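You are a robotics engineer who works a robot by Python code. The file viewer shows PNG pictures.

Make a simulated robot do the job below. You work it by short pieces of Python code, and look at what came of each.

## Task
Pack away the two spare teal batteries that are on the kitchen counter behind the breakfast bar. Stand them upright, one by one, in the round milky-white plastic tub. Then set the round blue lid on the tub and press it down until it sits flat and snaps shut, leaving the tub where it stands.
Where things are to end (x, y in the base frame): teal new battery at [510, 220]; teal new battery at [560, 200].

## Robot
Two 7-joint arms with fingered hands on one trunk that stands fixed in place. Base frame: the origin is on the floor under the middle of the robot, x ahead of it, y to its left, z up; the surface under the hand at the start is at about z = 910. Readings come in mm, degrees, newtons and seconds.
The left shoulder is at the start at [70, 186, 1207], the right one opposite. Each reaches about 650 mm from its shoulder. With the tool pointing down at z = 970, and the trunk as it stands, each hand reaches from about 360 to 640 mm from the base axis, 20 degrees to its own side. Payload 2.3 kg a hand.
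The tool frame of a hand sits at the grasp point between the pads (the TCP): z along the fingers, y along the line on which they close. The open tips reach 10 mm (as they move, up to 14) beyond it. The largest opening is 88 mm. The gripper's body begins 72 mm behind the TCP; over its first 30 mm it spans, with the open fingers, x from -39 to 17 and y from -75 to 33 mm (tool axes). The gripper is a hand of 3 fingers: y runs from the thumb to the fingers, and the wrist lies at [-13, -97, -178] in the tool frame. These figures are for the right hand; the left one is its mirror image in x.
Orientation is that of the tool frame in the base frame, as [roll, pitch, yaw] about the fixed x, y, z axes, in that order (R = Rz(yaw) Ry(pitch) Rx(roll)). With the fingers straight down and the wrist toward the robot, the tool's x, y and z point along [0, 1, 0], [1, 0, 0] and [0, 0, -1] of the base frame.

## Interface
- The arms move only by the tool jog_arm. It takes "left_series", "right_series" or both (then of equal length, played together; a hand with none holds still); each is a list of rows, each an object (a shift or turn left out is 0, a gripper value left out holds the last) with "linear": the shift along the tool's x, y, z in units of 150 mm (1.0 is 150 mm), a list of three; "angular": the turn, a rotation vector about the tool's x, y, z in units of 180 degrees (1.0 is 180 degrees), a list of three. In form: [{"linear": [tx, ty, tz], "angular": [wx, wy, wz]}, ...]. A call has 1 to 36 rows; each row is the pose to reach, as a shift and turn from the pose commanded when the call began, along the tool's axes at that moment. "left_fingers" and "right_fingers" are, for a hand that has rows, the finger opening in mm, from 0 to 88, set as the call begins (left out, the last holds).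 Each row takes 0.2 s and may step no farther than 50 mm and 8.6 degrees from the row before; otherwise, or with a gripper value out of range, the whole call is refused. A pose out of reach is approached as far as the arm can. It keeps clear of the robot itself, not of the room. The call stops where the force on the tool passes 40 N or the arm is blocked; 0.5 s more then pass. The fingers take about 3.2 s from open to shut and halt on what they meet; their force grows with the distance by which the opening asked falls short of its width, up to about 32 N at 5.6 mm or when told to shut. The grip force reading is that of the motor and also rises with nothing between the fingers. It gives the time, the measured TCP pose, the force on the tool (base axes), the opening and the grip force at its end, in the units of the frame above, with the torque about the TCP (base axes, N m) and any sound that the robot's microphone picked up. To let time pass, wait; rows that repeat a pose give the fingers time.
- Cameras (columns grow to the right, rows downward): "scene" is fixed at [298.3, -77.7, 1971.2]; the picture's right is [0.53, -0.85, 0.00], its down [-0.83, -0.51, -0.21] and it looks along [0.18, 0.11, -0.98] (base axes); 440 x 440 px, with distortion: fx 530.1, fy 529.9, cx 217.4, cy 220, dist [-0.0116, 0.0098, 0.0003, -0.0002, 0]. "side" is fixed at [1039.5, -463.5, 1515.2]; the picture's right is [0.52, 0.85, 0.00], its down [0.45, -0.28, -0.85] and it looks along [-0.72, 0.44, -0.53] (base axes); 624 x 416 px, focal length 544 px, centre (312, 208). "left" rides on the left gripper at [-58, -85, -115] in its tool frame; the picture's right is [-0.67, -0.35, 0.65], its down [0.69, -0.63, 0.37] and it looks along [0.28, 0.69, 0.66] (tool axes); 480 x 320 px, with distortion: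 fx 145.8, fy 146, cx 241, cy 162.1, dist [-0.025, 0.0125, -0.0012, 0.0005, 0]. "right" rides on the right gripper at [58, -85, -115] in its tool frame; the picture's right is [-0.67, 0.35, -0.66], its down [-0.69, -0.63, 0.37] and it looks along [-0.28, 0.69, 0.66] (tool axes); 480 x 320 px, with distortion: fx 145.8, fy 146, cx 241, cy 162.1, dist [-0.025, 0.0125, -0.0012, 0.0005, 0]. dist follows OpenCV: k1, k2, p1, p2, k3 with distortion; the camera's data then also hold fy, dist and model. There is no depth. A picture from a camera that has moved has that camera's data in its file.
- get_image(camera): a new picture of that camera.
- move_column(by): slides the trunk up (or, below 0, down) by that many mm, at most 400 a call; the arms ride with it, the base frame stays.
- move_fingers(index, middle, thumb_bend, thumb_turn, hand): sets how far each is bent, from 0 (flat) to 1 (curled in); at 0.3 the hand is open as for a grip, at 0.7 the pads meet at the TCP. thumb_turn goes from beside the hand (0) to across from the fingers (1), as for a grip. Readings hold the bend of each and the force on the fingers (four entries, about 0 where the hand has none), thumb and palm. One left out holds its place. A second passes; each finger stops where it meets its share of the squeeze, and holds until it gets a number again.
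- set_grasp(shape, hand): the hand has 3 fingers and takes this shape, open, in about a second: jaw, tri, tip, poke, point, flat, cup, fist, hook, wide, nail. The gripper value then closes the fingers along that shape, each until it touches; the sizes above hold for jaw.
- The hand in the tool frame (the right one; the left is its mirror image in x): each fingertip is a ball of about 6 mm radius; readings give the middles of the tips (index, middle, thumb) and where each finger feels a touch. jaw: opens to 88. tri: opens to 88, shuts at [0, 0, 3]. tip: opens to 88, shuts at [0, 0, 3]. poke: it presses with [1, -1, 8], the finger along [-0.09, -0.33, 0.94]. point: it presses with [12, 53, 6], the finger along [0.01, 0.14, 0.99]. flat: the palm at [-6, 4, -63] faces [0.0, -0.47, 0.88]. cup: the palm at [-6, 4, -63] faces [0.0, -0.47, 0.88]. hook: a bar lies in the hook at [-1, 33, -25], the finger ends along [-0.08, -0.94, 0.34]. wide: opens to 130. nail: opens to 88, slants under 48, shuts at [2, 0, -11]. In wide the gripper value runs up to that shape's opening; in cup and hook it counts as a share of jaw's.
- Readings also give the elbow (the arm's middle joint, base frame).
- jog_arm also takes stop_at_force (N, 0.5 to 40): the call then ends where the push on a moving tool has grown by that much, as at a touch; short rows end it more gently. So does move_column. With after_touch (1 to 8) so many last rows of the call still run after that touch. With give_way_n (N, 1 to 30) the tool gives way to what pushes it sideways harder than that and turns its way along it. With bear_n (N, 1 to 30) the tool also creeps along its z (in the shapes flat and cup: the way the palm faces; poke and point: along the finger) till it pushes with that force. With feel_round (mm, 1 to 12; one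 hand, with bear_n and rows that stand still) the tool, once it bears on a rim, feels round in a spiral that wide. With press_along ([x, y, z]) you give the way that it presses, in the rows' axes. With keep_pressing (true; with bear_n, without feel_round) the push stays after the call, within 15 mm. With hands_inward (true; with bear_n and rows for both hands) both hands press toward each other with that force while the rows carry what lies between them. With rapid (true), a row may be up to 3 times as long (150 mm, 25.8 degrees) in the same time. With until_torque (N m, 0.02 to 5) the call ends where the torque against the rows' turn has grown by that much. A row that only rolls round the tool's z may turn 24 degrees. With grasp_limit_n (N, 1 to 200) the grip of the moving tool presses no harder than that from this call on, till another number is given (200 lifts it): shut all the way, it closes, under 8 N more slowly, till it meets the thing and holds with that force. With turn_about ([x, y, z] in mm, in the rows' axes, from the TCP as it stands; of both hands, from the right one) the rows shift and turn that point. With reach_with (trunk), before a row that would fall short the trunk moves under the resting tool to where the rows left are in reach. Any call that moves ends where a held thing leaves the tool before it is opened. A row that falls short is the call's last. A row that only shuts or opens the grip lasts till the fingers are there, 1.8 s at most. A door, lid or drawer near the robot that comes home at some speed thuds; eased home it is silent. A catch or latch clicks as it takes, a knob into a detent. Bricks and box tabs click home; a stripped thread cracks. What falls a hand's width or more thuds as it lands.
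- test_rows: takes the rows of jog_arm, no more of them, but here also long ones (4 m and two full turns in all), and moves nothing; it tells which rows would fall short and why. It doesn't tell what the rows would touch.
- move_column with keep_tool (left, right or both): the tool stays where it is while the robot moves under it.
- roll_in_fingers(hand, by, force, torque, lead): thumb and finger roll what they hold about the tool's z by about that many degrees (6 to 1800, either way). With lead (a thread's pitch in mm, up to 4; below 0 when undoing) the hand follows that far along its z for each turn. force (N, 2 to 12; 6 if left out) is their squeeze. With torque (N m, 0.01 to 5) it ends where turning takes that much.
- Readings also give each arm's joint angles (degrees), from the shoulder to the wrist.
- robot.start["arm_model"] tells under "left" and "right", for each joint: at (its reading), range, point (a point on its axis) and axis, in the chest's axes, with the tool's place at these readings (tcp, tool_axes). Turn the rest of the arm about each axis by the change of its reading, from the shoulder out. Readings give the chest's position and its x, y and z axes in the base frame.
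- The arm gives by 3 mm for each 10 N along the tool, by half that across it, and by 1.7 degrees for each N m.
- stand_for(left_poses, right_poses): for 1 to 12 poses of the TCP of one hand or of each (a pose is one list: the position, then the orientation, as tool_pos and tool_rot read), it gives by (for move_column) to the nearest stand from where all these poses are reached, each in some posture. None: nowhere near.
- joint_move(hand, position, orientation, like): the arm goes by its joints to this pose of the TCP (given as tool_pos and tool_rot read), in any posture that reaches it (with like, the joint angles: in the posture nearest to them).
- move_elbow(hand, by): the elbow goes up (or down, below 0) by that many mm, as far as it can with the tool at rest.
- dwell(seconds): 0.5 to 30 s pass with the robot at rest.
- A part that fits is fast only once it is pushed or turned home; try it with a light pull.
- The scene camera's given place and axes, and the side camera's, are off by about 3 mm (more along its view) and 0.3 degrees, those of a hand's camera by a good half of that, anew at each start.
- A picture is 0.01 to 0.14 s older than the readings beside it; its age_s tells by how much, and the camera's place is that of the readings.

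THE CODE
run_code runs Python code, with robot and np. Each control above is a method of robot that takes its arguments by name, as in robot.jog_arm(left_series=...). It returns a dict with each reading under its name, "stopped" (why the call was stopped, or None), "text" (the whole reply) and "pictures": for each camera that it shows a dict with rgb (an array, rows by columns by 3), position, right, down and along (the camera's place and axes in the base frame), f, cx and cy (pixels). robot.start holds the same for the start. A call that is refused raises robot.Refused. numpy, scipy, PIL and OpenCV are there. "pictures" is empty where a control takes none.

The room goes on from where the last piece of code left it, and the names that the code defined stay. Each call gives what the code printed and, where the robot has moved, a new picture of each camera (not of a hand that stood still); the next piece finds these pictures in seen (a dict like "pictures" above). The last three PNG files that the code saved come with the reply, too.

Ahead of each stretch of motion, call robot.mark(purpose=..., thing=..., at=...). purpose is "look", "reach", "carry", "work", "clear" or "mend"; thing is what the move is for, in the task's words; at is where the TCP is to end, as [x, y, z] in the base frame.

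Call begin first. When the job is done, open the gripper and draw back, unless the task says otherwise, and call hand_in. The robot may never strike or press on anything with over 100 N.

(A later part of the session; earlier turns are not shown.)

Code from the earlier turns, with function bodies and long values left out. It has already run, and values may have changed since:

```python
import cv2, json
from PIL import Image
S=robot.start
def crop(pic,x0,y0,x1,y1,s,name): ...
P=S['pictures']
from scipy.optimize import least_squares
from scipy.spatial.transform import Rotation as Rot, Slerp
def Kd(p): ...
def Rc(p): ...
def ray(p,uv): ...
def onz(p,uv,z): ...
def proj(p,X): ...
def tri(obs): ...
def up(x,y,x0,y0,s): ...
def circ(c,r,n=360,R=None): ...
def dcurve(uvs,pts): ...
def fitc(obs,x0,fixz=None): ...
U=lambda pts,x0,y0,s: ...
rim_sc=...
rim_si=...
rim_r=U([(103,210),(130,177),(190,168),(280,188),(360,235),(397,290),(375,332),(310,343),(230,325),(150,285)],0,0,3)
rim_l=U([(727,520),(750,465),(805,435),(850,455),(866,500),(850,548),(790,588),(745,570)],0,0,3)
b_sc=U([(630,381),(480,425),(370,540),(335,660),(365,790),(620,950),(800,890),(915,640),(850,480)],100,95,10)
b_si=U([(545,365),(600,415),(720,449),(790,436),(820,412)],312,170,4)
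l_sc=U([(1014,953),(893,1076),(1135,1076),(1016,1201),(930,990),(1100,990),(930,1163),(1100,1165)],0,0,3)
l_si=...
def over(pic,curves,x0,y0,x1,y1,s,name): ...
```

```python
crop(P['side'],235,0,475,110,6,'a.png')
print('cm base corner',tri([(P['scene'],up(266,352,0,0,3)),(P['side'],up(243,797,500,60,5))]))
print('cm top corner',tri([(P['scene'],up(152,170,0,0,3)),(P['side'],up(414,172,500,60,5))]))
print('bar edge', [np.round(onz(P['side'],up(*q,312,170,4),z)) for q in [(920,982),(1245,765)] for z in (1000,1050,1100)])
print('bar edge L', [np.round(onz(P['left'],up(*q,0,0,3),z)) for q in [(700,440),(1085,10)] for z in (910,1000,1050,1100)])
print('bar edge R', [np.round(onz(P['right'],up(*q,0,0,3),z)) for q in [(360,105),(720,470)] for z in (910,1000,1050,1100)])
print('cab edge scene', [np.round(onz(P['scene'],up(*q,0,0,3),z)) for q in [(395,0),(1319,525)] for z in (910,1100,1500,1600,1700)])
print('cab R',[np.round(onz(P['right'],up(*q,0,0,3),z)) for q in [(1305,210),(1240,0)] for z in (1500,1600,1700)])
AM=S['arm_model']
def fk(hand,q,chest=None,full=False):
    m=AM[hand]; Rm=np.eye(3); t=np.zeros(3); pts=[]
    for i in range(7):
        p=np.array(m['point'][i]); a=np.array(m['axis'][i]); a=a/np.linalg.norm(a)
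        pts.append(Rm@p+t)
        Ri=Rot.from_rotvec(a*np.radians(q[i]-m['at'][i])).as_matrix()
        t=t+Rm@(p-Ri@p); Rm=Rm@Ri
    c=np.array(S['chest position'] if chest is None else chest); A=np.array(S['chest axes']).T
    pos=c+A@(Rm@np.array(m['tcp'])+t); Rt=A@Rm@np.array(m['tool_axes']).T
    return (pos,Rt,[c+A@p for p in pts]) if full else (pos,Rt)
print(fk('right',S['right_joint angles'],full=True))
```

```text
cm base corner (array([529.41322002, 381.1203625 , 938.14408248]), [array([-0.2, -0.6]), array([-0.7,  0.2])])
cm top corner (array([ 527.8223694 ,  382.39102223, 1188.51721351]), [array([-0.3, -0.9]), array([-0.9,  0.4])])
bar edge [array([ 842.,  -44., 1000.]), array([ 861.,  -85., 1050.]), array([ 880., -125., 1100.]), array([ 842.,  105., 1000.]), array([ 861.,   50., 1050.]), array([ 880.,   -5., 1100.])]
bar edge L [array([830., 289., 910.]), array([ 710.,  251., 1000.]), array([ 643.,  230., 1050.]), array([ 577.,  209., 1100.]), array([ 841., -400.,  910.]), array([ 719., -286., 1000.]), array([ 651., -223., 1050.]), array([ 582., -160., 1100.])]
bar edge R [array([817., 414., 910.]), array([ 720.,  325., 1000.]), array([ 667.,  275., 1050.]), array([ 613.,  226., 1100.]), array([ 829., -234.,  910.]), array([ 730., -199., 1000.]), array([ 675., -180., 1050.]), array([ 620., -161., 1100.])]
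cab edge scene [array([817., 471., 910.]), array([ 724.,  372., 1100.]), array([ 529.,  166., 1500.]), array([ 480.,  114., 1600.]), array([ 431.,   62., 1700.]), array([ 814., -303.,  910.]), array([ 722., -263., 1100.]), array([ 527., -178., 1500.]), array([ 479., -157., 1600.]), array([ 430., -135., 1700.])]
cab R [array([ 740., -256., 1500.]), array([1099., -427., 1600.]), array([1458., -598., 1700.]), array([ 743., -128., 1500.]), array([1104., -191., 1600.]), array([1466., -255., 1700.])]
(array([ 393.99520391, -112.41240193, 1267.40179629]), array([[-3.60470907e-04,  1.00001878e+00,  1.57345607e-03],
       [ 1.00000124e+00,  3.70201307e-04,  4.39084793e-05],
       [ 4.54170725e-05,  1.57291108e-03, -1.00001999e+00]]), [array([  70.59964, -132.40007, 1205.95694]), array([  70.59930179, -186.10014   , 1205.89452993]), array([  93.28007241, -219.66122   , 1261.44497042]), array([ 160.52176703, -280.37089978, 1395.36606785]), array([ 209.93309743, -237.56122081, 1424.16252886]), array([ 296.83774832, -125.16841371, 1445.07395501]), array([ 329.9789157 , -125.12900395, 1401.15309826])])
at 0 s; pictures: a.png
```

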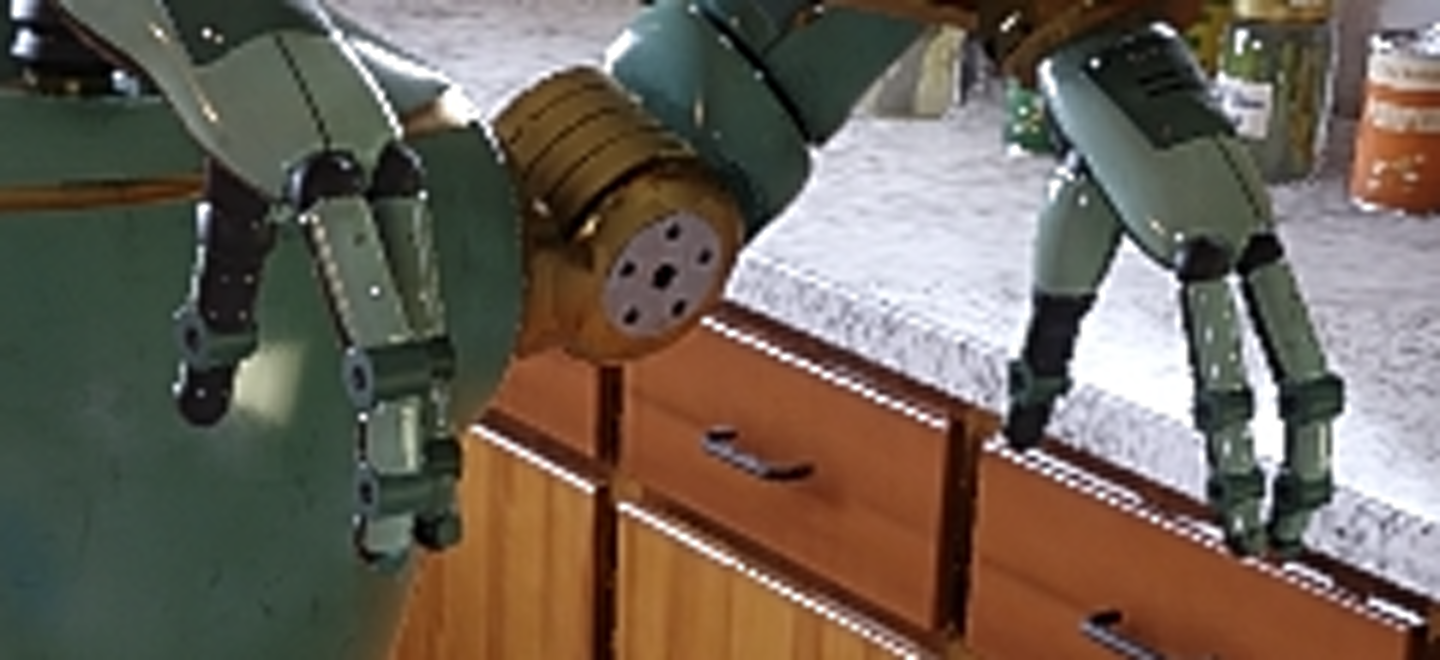

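```python
def Rof(rpy): return Rot.from_euler('xyz',rpy,degrees=True).as_matrix()
def rpy(R): return Rot.from_matrix(R).as_euler('xyz',degrees=True)
def intool(p,pos,R,mirror=False):
    q=dict(p); M=np.diag([-1,1,1.]) if mirror else np.eye(3)
    q['position']=M@R.T@(p['position']-pos)
    for k in('right','down','along'): q[k]=M@R.T@p[k]
    return q
pr,Rr=np.array(S['right_tool_pos']),Rof(S['right_tool_rot']); pl,Rl=np.array(S['left_tool_pos']),Rof(S['left_tool_rot'])
sR=intool(P['side'],pr,Rr); sL=intool(P['side'],pl,Rl,True); hR=intool(P['right'],pr,Rr)
u=lambda a,b:up(a,b,235,0,6); h=lambda a,b:up(a,b,0,0,3)
print('thumb tip',tri([(sR,u(203,398)),(sL,u(1024,430)),(hR,h(628,712))]))
print('thumb ip',tri([(sR,u(215,338)),(sL,u(1038,382)),(hR,h(672,680))]))
print('thumb mcp',tri([(sR,u(228,270)),(sL,u(1058,300)),(hR,h(752,628))]))
print('thumb base',tri([(sL,u(1085,170)),(hR,h(890,530))]))
print('idx mcp',tri([(sR,u(395,185)),(sL,u(1203,260))]))
print('idx pip',tri([(sR,u(425,360)),(sL,u(1224,405))]))
print('idx dip',tri([(sR,u(432,465)),(sL,u(1236,490))]))
print('mid mcp',tri([(sR,u(325,190)),(sL,u(1255,252))]))
print('mid pip',tri([(sR,u(385,372)),(sL,u(1312,395))]))
print('mid dip',tri([(sR,u(390,490)),(sL,u(1306,485))]))
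print('mid tip',tri([(sR,u(380,540)),(sL,u(1290,535))]))
def Rz(a): return Rot.from_euler('z',a,degrees=True).as_matrix()
def Rx(a): return Rot.from_euler('x',a,degrees=True).as_matrix()
def Ry(a): return Rot.from_euler('y',a,degrees=True).as_matrix()
R0=np.array([[0,1,0],[1,0,0],[0,0,-1.]])
def ori(az,fwd=0,side=0):
    # az: azimuth of closing line; fwd: closing line tilt up; side: lean of wrist toward tool -x
    return Rz(az)@R0@Rx(-fwd)@Ry(side)
W=np.array([-13,-97,-178.])
def pose(p,R): return [float(x) for x in p]+[float(x) for x in rpy(R)]
for tgt in [(510,220),(560,200),(662,-132)]:
  for fwd,side in [(0,40),(0,50),(10,30),(10,40),(15,25),(15,35),(20,15),(20,30),(15,45),(20,45),(15,55)]:
    w=ori(0,fwd,side)@W; d=np.array([70.6,-186.1])-tgt
    az=np.degrees(np.arctan2(d[1],d[0])-np.arctan2(w[1],w[0]))
    r=robot.stand_for(right_poses=[pose([*tgt,962],ori(az,fwd,side))])
    print(tgt,fwd,side,'az %.0f'%az,'dist %.0f'%(np.linalg.norm(d)-np.hypot(*w[:2])),'wz %.0f'%(962+w[2]),r.get('by'))
print(r['text'])
```

```text
thumb tip (array([  1.76596935, -52.90029303,  -1.42286231]), [array([1.2, 0.3]), array([-0.2,  0.1]), array([1.5, 2. ])])
thumb ip (array([  2.99361256, -46.51094064, -17.65699516]), [array([1.5, 0.2]), array([0.1, 0.2]), array([1.3, 2.9])])
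thumb mcp (array([  3.27482849, -37.43893678, -40.38717118]), [array([ 2. , -3.1]), array([1.4, 2.2]), array([-0.2,  5.3])])
thumb base (array([ 12.15489312, -27.08720777, -81.79147118]), [array([-0.7,  1.3]), array([ 4.6, -0.2])])
idx mcp (array([  9.96598259,  22.11752536, -68.87295253]), [array([-0.2, -1.1]), array([0.1, 0.9])])
idx pip (array([  9.26132286,  35.7462529 , -33.78955306]), [array([-0.1, -0.5]), array([0. , 0.4])])
idx dip (array([  7.21934171,  42.11045898, -12.05944008]), [array([-0. , -0.1]), array([0. , 0.2])])
mid mcp (array([ -7.64607564,  23.08473853, -69.54233618]), [array([-0.1, -0.5]), array([0. , 0.4])])
mid pip (array([ -8.86684578,  49.69677437, -37.52869033]), [array([-0.1, -0.3]), array([0. , 0.3])])
mid dip (array([ -9.30126498,  51.81888966, -12.79793417]), [array([-0.1, -0.5]), array([0.1, 0.5])])
mid tip (array([-9.33503061, 47.98086082,  1.05709833]), [array([0.1, 0.6]), array([-0.1, -0.4])])
(510, 220) 0 40 az -9 dist 441 wz 1090 None
(510, 220) 0 50 az -13 dist 424 wz 1066 None
(510, 220) 10 30 az 3 dist 441 wz 1091 None
(510, 220) 10 40 az -4 dist 427 wz 1071 None
(510, 220) 15 25 az 10 dist 439 wz 1087 None
(510, 220) 15 35 az 2 dist 427 wz 1071 None
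(510, 220) 20 15 az 21 dist 438 wz 1087 None
(510, 220) 20 30 az 7 dist 425 wz 1068 None
(510, 220) 15 45 az -5 dist 415 wz 1050 -100.0
(510, 220) 20 45 az -3 dist 410 wz 1038 -100.0
(510, 220) 15 55 az -10 dist 405 wz 1025 -100.0
(560, 200) 0 40 az -14 dist 466 wz 1090 None
(560, 200) 0 50 az -18 dist 449 wz 1066 None
(560, 200) 10 30 az -1 dist 466 wz 1091 None
(560, 200) 10 40 az -8 dist 452 wz 1071 None
(560, 200) 15 25 az 5 dist 464 wz 1087 None
(560, 200) 15 35 az -3 dist 452 wz 1071 None
(560, 200) 20 15 az 17 dist 463 wz 1087 None
(560, 200) 20 30 az 3 dist 450 wz 1068 None
(560, 200) 15 45 az -9 dist 440 wz 1050 None
(560, 200) 20 45 az -8 dist 435 wz 1038 None
(560, 200) 15 55 az -14 dist 430 wz 1025 None
(662, -132) 0 40 az -47 dist 436 wz 1090 None
(662, -132) 0 50 az -51 dist 420 wz 1066 None
(662, -132) 10 30 az -34 dist 437 wz 1091 None
(662, -132) 10 40 az -41 dist 423 wz 1071 None
(662, -132) 15 25 az -28 dist 434 wz 1087 None
(662, -132) 15 35 az -36 dist 422 wz 1071 None
(662, -132) 20 15 az -16 dist 434 wz 1087 None
(662, -132) 20 30 az -30 dist 420 wz 1068 None
(662, -132) 15 45 az -42 dist 411 wz 1050 -100.0
(662, -132) 20 45 az -41 dist 406 wz 1038 -200.0
(662, -132) 15 55 az -47 dist 401 wz 1025 -200.0
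by: -200.0
at 0 s; pictures: scene, side
```

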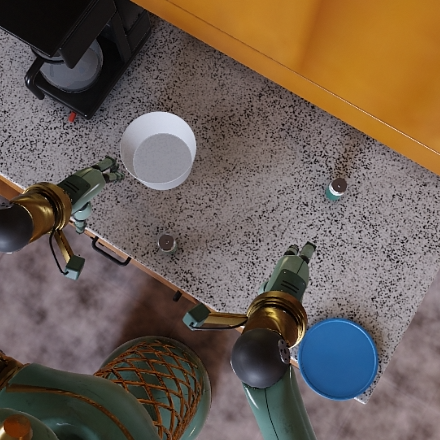

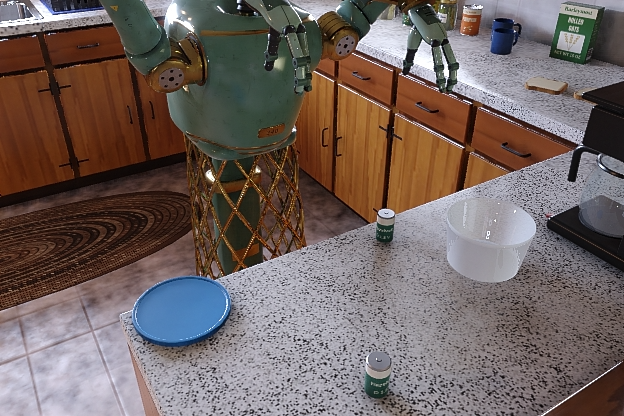

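```python
last=dict(S)
def cur(hand): return np.array(last[hand+'_tool_pos'],float),Rof(last[hand+'_tool_rot'])
def torows(hand,poses,base=None):
    p0,Rb=cur(hand) if base is None else base
    return [{'linear':[float(x) for x in Rb.T@(np.array(p)-p0)/150],'angular':[float(x) for x in Rot.from_matrix(Rb.T@R).as_rotvec()/np.pi]} for p,R in poses]
def plan(hand,wps,step=40,astep=7.5,blend=40,start=None,ramp=2.0):
    p0,Rb=cur(hand) if start is None else start
    Ps=[p0]+[np.array(w[0],float) for w in wps]; Rs=[Rb]+[w[1] for w in wps]
    n=len(Ps); sl=Slerp(np.arange(n),Rot.from_matrix(np.array(Rs)))
    L=[max(np.linalg.norm(Ps[i+1]-Ps[i]),1e-6) for i in range(n-1)]
    lin=lambda u:Ps[min(int(u),n-2)]+(u-min(int(u),n-2))*(Ps[min(int(u),n-2)+1]-Ps[min(int(u),n-2)])
    us=np.linspace(0,n-1,200*(n-1)+1); X=np.array([lin(u) for u in us])
    for i in range(1,n-1):
        b=blend[i-1] if hasattr(blend,'__len__') else blend
        if b<=0: continue
        a=i-min(b/L[i-1],.5); c=i+min(b/L[i],.5)
        for k,u in enumerate(us):
            if a<u<c:
                t=.5*(u-a)/(i-a) if u<i else .5+.5*(u-i)/(c-i)
                X[k]=(1-t)**2*lin(a)+2*t*(1-t)*Ps[i]+t*t*lin(c)
    RR=sl(us); da=np.degrees((RR[:-1].inv()*RR[1:]).magnitude()); dd=np.linalg.norm(np.diff(X,axis=0),axis=1)
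    s=np.r_[0,np.cumsum(np.maximum(np.maximum(dd/step,da/astep),1e-9))]
    N=max(2,int(np.ceil(s[-1]+ramp)))
    tt=(np.arange(N)+.5); v=np.minimum(1,np.minimum(tt,N-tt)/max(ramp,1e-6)); sv=np.cumsum(v)/v.sum()*s[-1]
    uu=np.clip(np.interp(sv,s,us),0,n-1)
    return [(np.array([np.interp(u,us,X[:,j]) for j in range(3)]),sl(u).as_matrix()) for u in uu]
def rep(r,hands):
    global last
    last.update({k:v for k,v in r.items() if k!='pictures'})
    print('t',r.get('clock'),'stopped',r['stopped'])
    for h in hands:
        print(' ',h,{k[len(h)+1:]:v for k,v in r.items() if k.startswith(h+'_')})
    ex={k:v for k,v in r.items() if not k.startswith(('left_','right_','chest axes')) and k not in('text','pictures','clock','stopped')}
    print(' ',ex)
    return r
def go(hand,wps,fingers=None,step=40,astep=7.5,blend=40,ramp=2.0,**kw):
    ps=plan(hand,wps,step,astep,blend,ramp=ramp); assert len(ps)<=36,len(ps)
    a={hand+'_series':torows(hand,ps)}
    if fingers is not None: a[hand+'_fingers']=fingers
    return rep(robot.jog_arm(**a,**kw),[hand])
def grip(hand,w,n=1,**kw):
    return rep(robot.jog_arm(**{hand+'_series':[{'linear':[0,0,0],'angular':[0,0,0]}]*n,hand+'_fingers':w},**kw),[hand])
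def test(hand,poses):
    r=robot.test_rows(**{hand+'_series':torows(hand,poses)}); print(r['text']); return r
B1=np.array([390.5,94.2]); B2=np.array([663,-131.5]); TUB=np.array([535.5,204.7])
Rg=ori(0,0,-8); Rp=ori(38,0,-8)
print(Rp@np.array([13,-97,-178]))
test('left',[([*B1,1020],Rg),([*B1,962],Rg),([*B1,1070],Rg),([560,200,1070],Rp),([560,200,963],Rp),([560,200,1070],Rp)])
```

```text
[-99.61441777 -30.05347634 174.45846592]
every row is in reach
left fingertips at the last pose, as now bent (base frame): [[600.0, 224.0, 1069.0], [592.0, 236.0, 1066.0], [519.0, 168.0, 1069.0]]
at 0 s; pictures: scene, side
```

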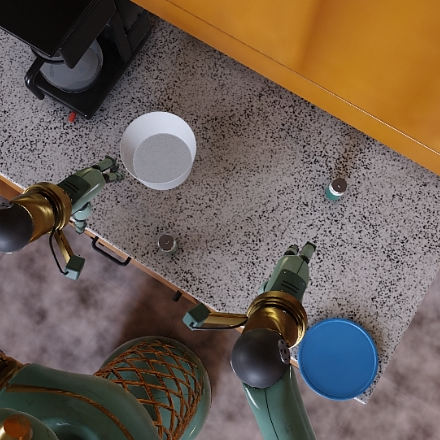

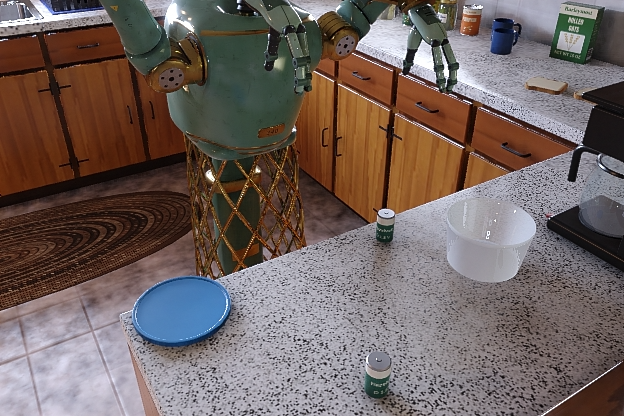

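```python
robot.mark(purpose='reach',thing='teal battery (near one)',at=[390.5,94.2,962])
r=go('left',[([*B1,1060],Rg),([*B1,1000],Rg)],fingers=56)
pl_=robot.get_image(camera='left')['pictures']['left']; ps_=robot.get_image(camera='side')['pictures']['side']
def tips(hand):
    p,R=cur(hand); return p+np.array(last[hand+'_fingertips'])@R.T
print(tips('left'))
cv=[circ([*B1,971],16.5,90),circ([*B1,911],16.5,90),tips('left')]
over(pl_,cv+[circ([*TUB,997],74.3,200)],160,60,400,260,5,'a.png')
over(ps_,cv,330,140,450,260,8,'b.png')
```

```text
t 2.1 stopped None
  left {'tool_pos': [390.0, 92.2, 997.2], 'tool_rot': [179.9, 8.1, 89.8], 'force': [-0.4, 0.0, 0.4], 'wrist_torque': [0.01, 0.02, -0.01], 'grip_width': 57.4, 'grip_force': 0.1, 'shape': 'jaw', 'bend': [0.44, 0.45, 0.44, 0.99], 'finger forces': [0.0, 0.1, 0.0, 0.0, 0.0, 0.1], 'fingertips': [[-4.9, 33.7, 4.1], [9.6, 33.7, 2.9], [-0.6, -34.6, 2.7]], 'joint angles': [120.1, 34.4, 46.0, 129.8, 47.3, 53.6, -64.8], 'elbow': [251.1, 301.6, 1291.8]}
  {"left joints allow a turn about the tool's z of": [220.0, -330.0], 'trunk travel left (down, up)': [-765.0, 75.0], 'chest position': [5.5, 0.1, 1206.4]}
[[423.68797801  86.66185065 993.889556  ]
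 [423.73658333 101.18619373 993.03451472]
 [355.4015447   91.33781016 994.55169503]]
at 2 s; pictures: scene, left, side, a.png, b.png
```

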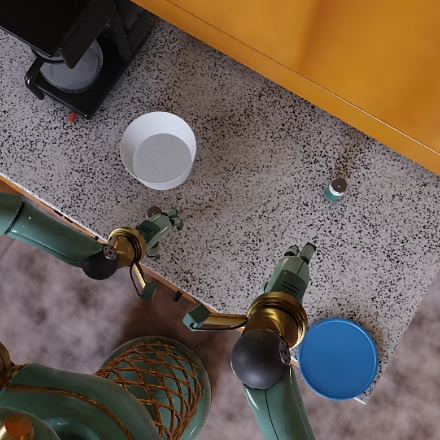

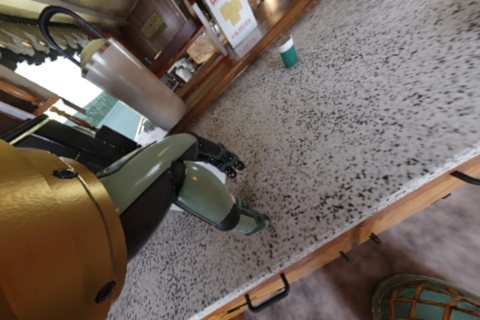

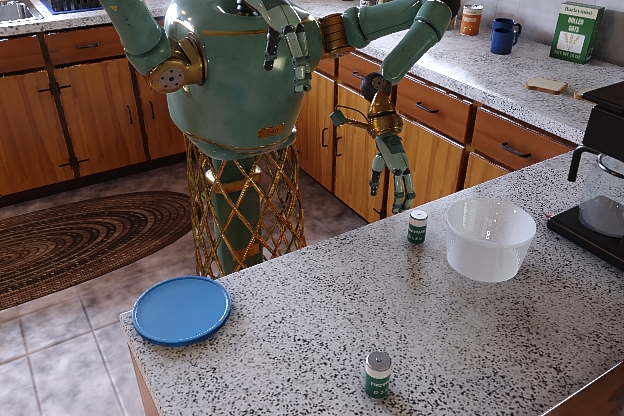

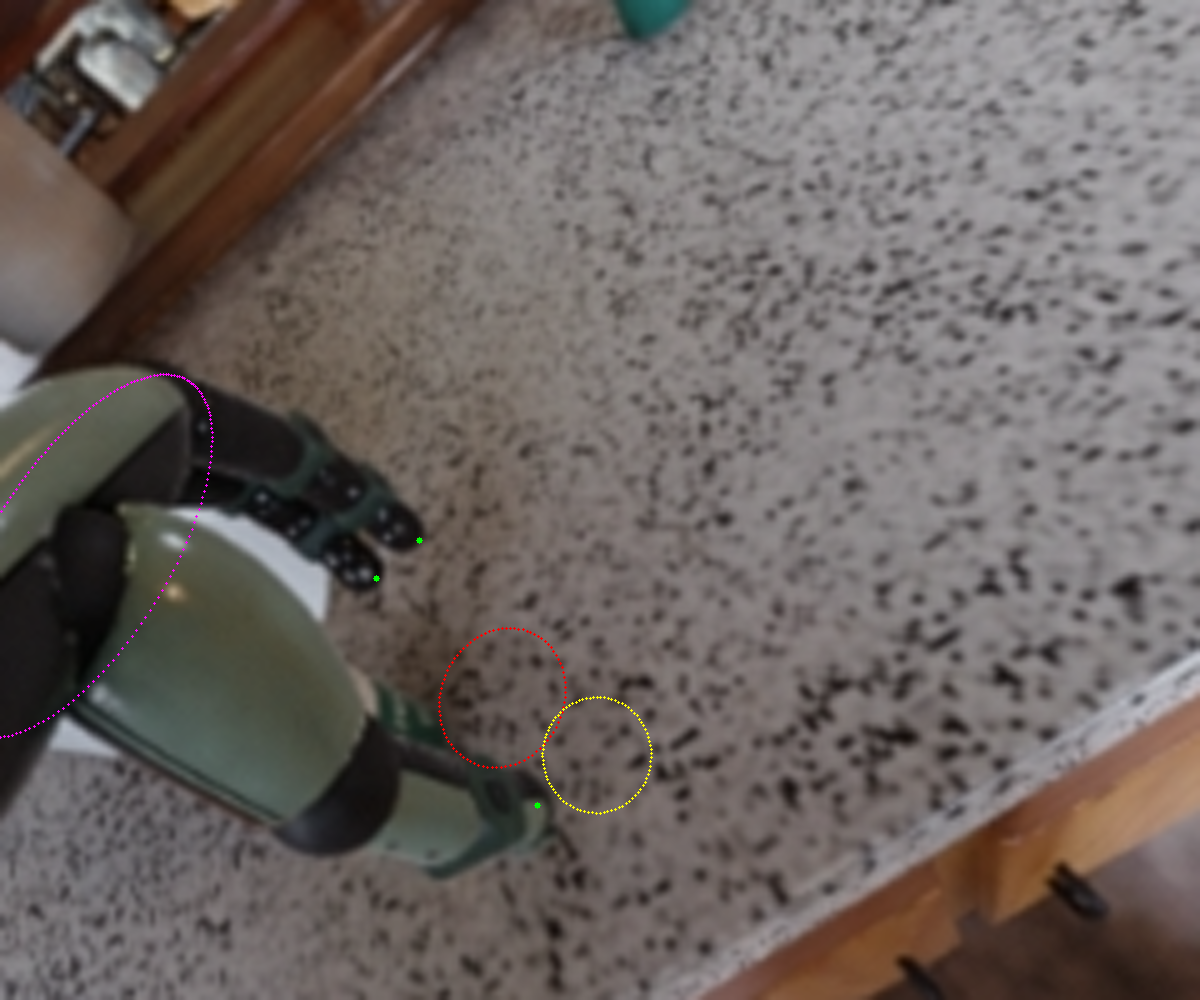

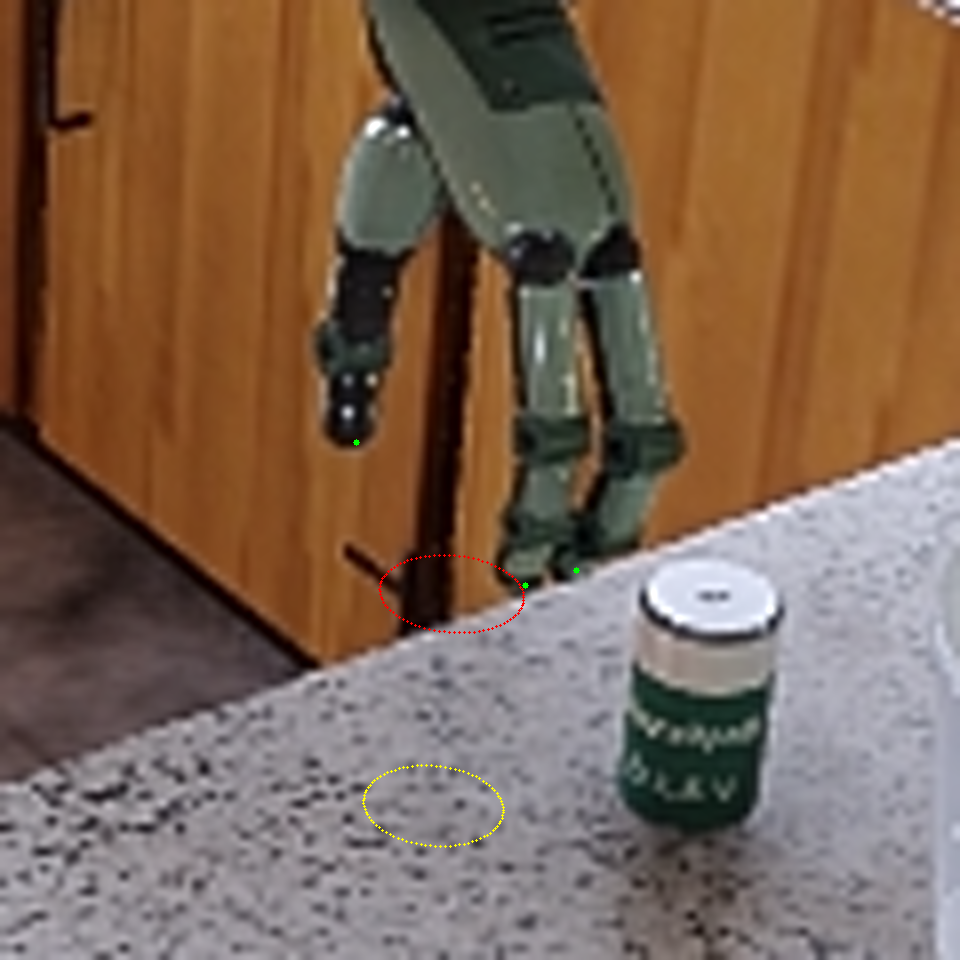

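```python
def pics(*c): return [robot.get_image(camera=k)['pictures'][k] for k in c]
sc,si=pics('scene','side')
crop(sc,130,185,200,255,12,'a.png')
d=np.abs(sc['rgb'].astype(float)-P['scene']['rgb']).mean(2); d2=np.abs(si['rgb'].astype(float)-P['side']['rgb']).mean(2)
D=np.zeros((440,1064)); D[:,:440]=d; D[:416,440:]=d2
Image.fromarray(np.clip(D*4,0,255).astype(np.uint8)).save('b.png')
print(onz(si,up(712,596,330,140,8),972))
```

```text
[424.08843105 143.47277612 972.        ]
at 2 s; pictures: a.png, b.png
```

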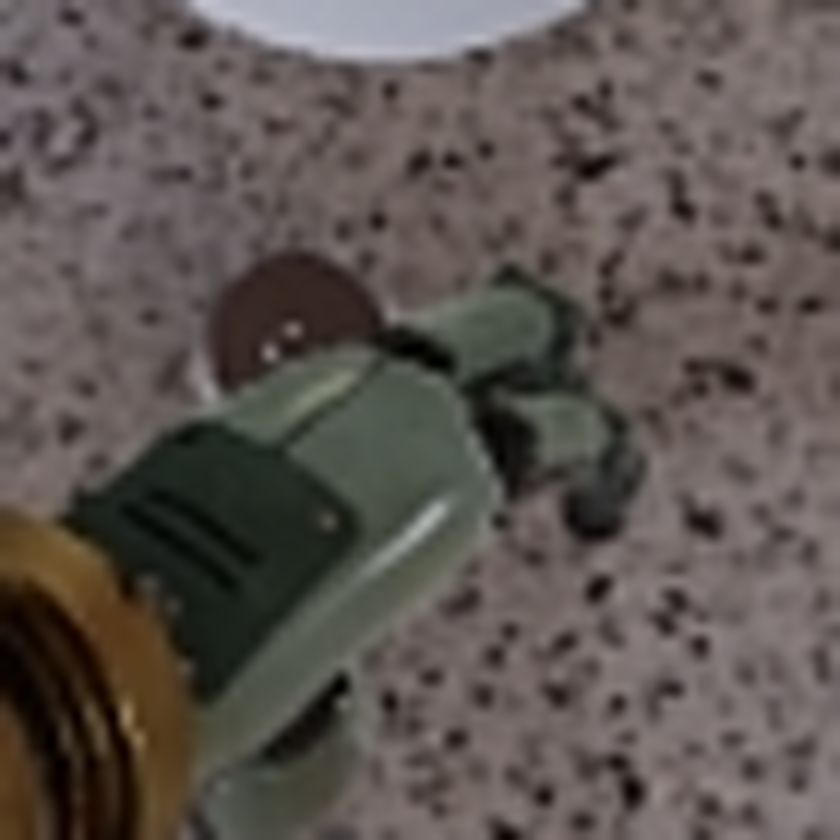

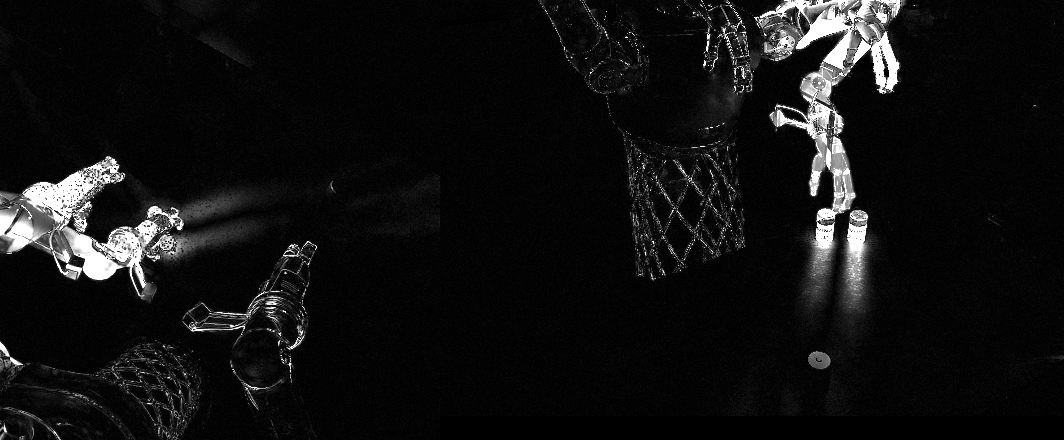

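```python
X,e=tri([(sc,up(296,338,130,185,12)),(si,up(712,596,330,140,8))]); print(X,e)
B1=X[:2]+[0.5,1.0]
Rg=ori(-32,0,-8)
robot.mark(purpose='reach',thing='teal battery (near one)',at=[float(B1[0]),float(B1[1]),959])
r=go('left',[([*B1,997],Rg)],fingers=52,step=25)
pl_,ps_=pics('left','side')
print(tips('left'))
cv=[circ([*B1,971],16.5,90),circ([*B1,911],16.5,90),tips('left')]
over(pl_,cv+[circ([*TUB,997],74.3,200)],160,60,400,260,5,'a.png')
over(ps_,cv,360,140,480,260,8,'b.png')
```

```text
[424.8677141  143.69042083 972.50553696] [array([0.1, 0.3]), array([ 0.4, -0. ])]
t 4.6 stopped None
  left {'tool_pos': [424.6, 144.6, 998.7], 'tool_rot': [-179.7, 7.8, 58.2], 'force': [-0.5, 1.2, -0.4], 'wrist_torque': [0.02, 0.02, -0.01], 'grip_width': 50.9, 'grip_force': 0.0, 'shape': 'jaw', 'bend': [0.46, 0.47, 0.49, 1.0], 'finger forces': [0.0, 0.0, 0.1, 0.0, 0.0, 0.0], 'fingertips': [[-5.5, 32.7, 4.9], [9.1, 31.8, 3.5], [0.3, -33.3, 2.7]], 'joint angles': [136.2, 20.9, 6.3, 109.9, 74.0, -11.4, -114.8], 'elbow': [234.0, 265.9, 1344.7]}
  {"left joints allow a turn about the tool's z of": [100.0, 0.0], 'trunk travel left (down, up)': [-765.0, 75.0], 'chest position': [4.8, 0.7, 1208.1]}
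[[449.1351945  122.16621502 994.42220588]
 [456.09936238 135.09225695 993.83245525]
 [396.26294888 162.11613328 996.15704724]]
at 5 s; pictures: scene, left, side, a.png, b.png
```

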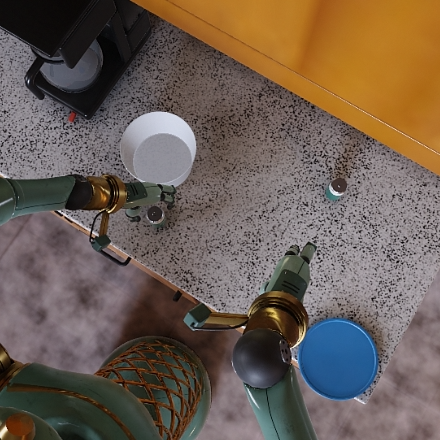

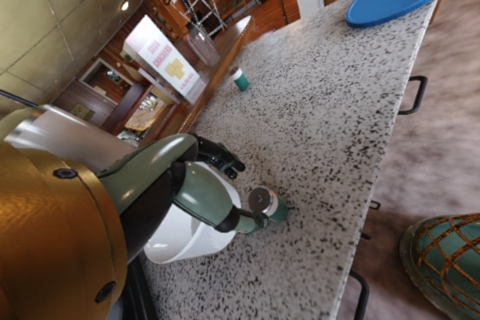

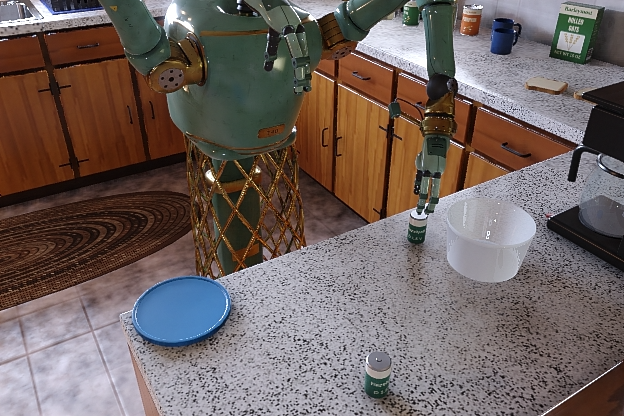

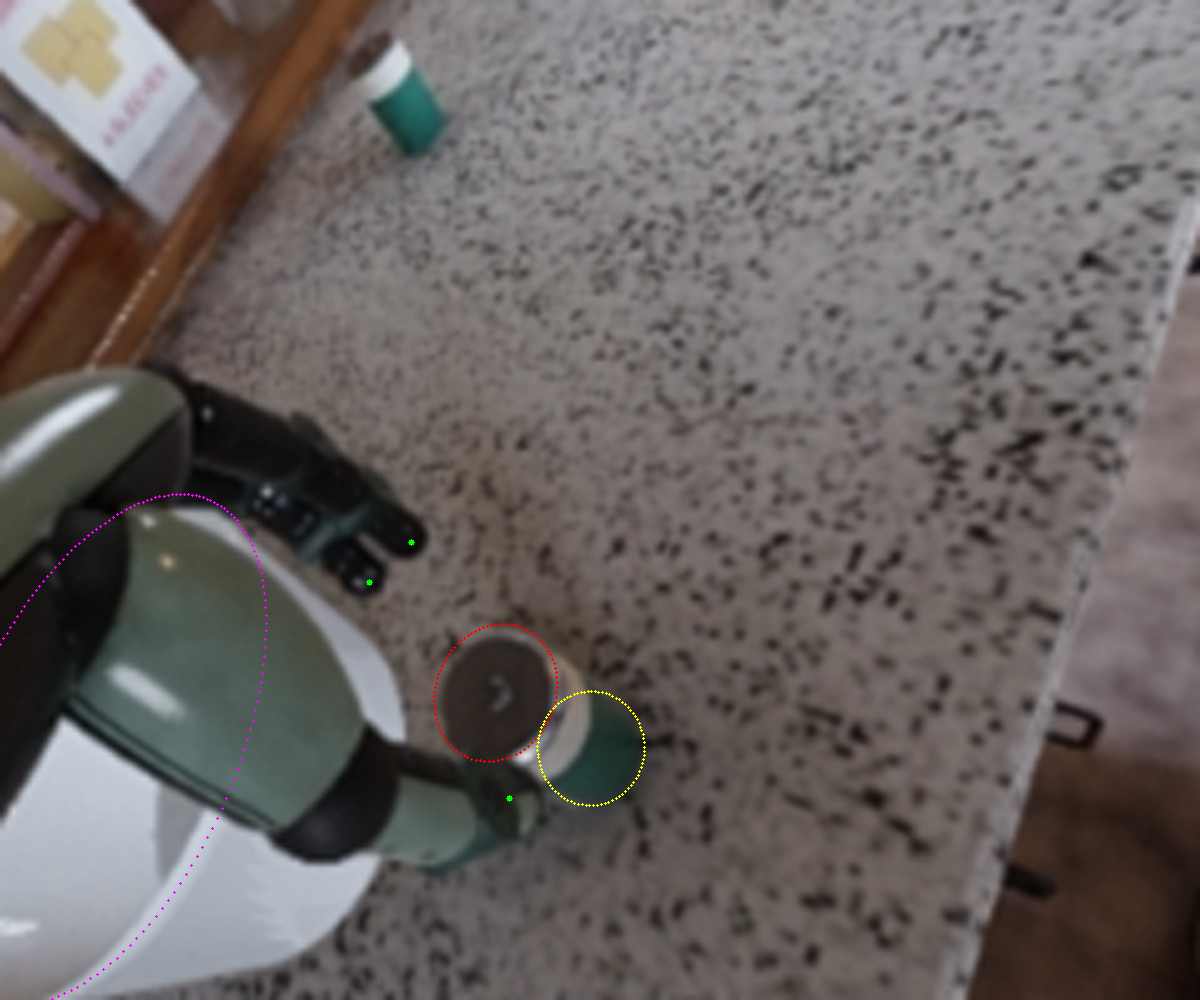

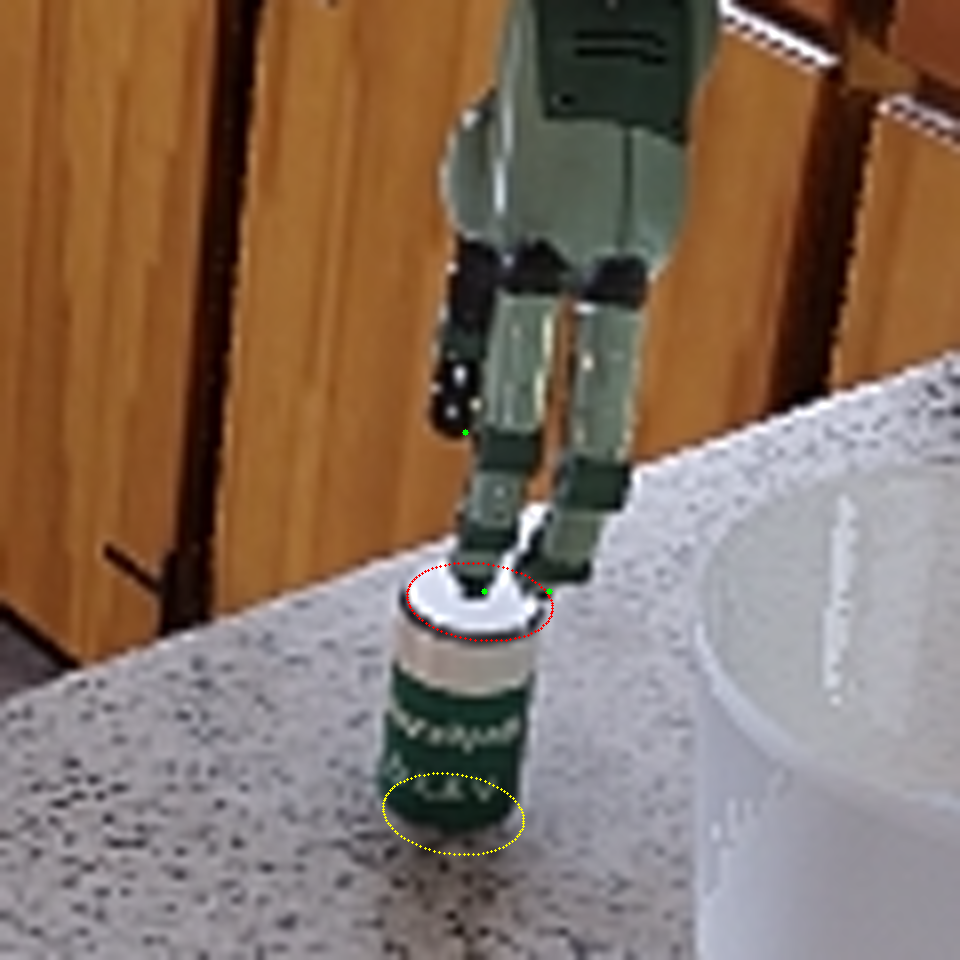

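```python
r=go('left',[([*B1,960],Rg)],step=18)
if r['stopped'] is None and np.linalg.norm(r['left_force'])<4:
    r=grip('left',0,grasp_limit_n=20)
pl_,ps_=pics('left','side')
print(tips('left'))
cv=[circ([*B1,971],16.5,90),circ([*B1,911],16.5,90),tips('left')]
over(pl_,cv,160,100,340,260,6,'a.png')
over(ps_,cv,360,140,480,260,8,'b.png')
test('left',[([*B1,1070],Rg),([560,200,1070],Rp),([560,200,963],Rp),([560,200,1070],Rp)])
```

```text
t 6.7 stopped None
  left {'tool_pos': [424.9, 144.2, 961.2], 'tool_rot': [179.9, 8.2, 58.1], 'force': [0.3, 0.3, -0.5], 'wrist_torque': [-0.01, 0.02, 0.0], 'grip_width': 50.9, 'grip_force': 0.0, 'shape': 'jaw', 'bend': [0.46, 0.47, 0.49, 1.0], 'finger forces': [0.0, 0.0, 0.0, 0.0, 0.1, 0.0], 'fingertips': [[-5.5, 32.7, 4.9], [9.1, 31.8, 3.5], [0.3, -33.3, 2.7]], 'joint angles': [123.0, 35.9, 21.7, 107.1, 73.2, 2.9, -127.5], 'elbow': [243.7, 312.9, 1290.1]}
  {"left joints allow a turn about the tool's z of": [0.0, 0.0], 'trunk travel left (down, up)': [-765.0, 75.0], 'chest position': [5.1, 0.2, 1206.4]}
t 8.6 stopped None
  left {'tool_pos': [424.6, 144.4, 960.8], 'tool_rot': [179.8, 8.2, 58.1], 'force': [0.6, 0.1, -0.8], 'mean force': [-0.05, -0.19, 0.2], 'wrist_torque': [0.0, 0.0, -0.01], 'grip_width': 24.5, 'grip_force': 17.2, 'shape': 'jaw', 'bend': [0.6, 0.6, 0.57, 1.0], 'finger forces': [10.3, 4.5, 0.0, 0.0, 15.3, 0.0], 'fingertips': [[-4.7, 16.9, 3.3], [10.2, 19.0, 3.1], [0.4, -20.6, 2.0]], 'touch': [[-4.3, 15.1, 2.5], [7.8, 14.4, 3.1], [0.2, -16.7, 1.8]], 'joint angles': [122.9, 36.1, 21.8, 107.2, 73.1, 3.0, -127.5], 'elbow': [243.2, 314.9, 1293.8]}
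  {"left joints allow a turn about the tool's z of": [0.0, 0.0], 'trunk travel left (down, up)': [-765.0, 75.0], 'chest position': [5.1, -0.0, 1206.4]}
[[436.25477055 131.1215425  958.26250321]
 [445.84586604 142.55765349 956.34254157]
 [407.17027101 155.36730949 958.69223577]]
every row is in reach
left fingertips at the last pose, as now bent (base frame): [[577.0, 206.0, 1067.0], [568.0, 219.0, 1066.0], [544.0, 188.0, 1068.0]]
at 9 s; pictures: scene, left, side, a.png, b.png
```

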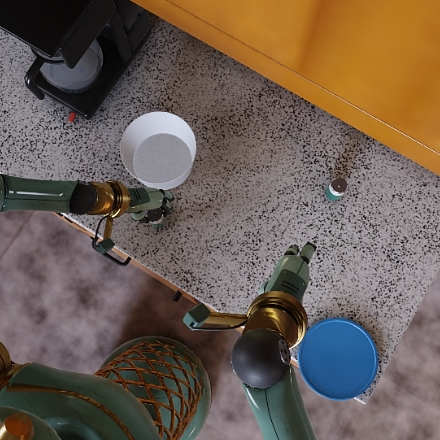

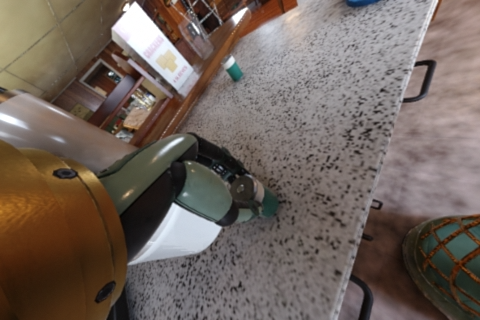

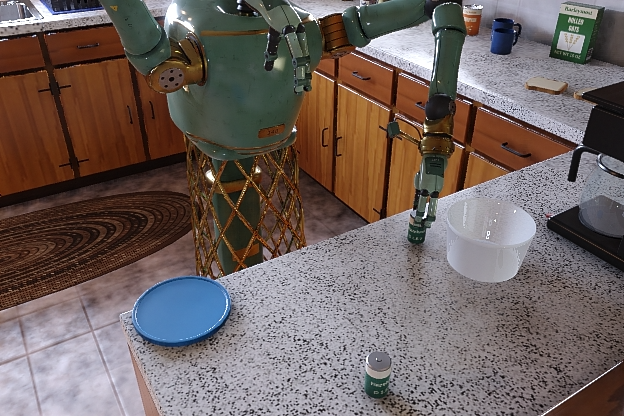

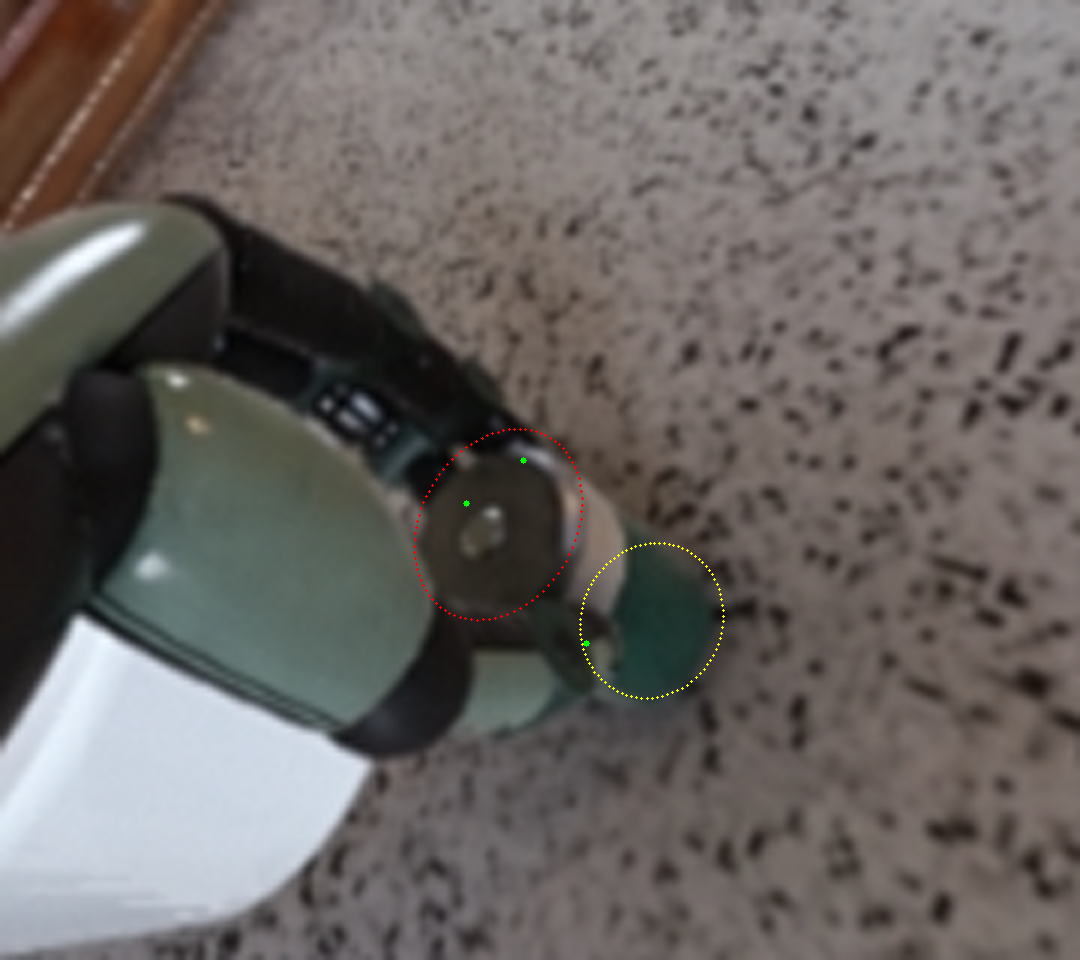

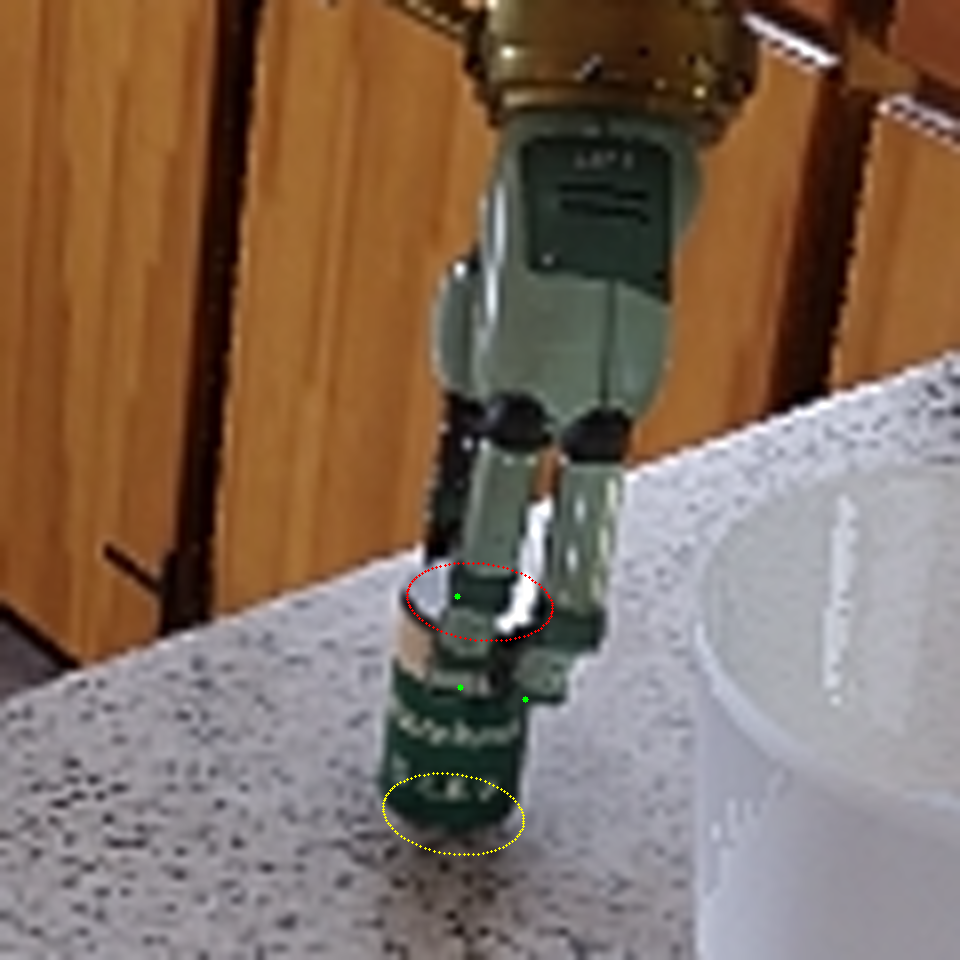

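```python
robot.mark(purpose='carry',thing='teal battery (near one)',at=[560,200,963])
r=go('left',[([*B1,1072],ori(-20,0,-8)),([560,200,1072],ori(32,0,-8)),([560,200,1010],Rp),([560,200,976],Rp)],step=30,astep=7,blend=[35,35,0],ramp=2.5)
pl_,ps_,sc=pics('left','side','scene')
p,R=cur('left')
cv=[circ(p+[0,0,10],16.5,90),circ(p-[0,0,50],16.5,90),tips('left'),circ([*TUB,997],74.3,200)]
over(pl_,cv,140,60,380,280,5,'a.png')
over(ps_,cv,430,150,560,290,7,'b.png')
over(sc,cv,100,95,220,205,8,'c.png')
```

```text
t 13.3 stopped None
  left {'tool_pos': [559.7, 201.2, 975.0], 'tool_rot': [179.8, 7.8, 127.8], 'force': [-0.3, 0.6, -0.6], 'wrist_torque': [-0.01, 0.02, -0.05], 'grip_width': 22.0, 'grip_force': 19.7, 'shape': 'jaw', 'bend': [0.6, 0.6, 0.58, 1.0], 'finger forces': [11.1, 6.5, 0.0, 0.0, 18.1, 0.0], 'fingertips': [[-5.6, 17.1, 4.1], [8.8, 18.3, 3.1], [0.4, -20.6, 2.0]], 'touch': [[-5.4, 14.3, 3.2], [9.0, 15.7, 3.0], [-0.3, -17.0, 2.0]], 'joint angles': [114.1, 6.0, 13.7, 69.2, 103.0, 29.5, -79.1], 'elbow': [287.0, 203.9, 1279.7]}
  {"left joints allow a turn about the tool's z of": [30.0, -30.0], 'trunk travel left (down, up)': [-765.0, 75.0], 'chest position': [7.0, -1.1, 1206.0]}
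at 13 s; pictures: scene, left, side, a.png, b.png, c.png
```

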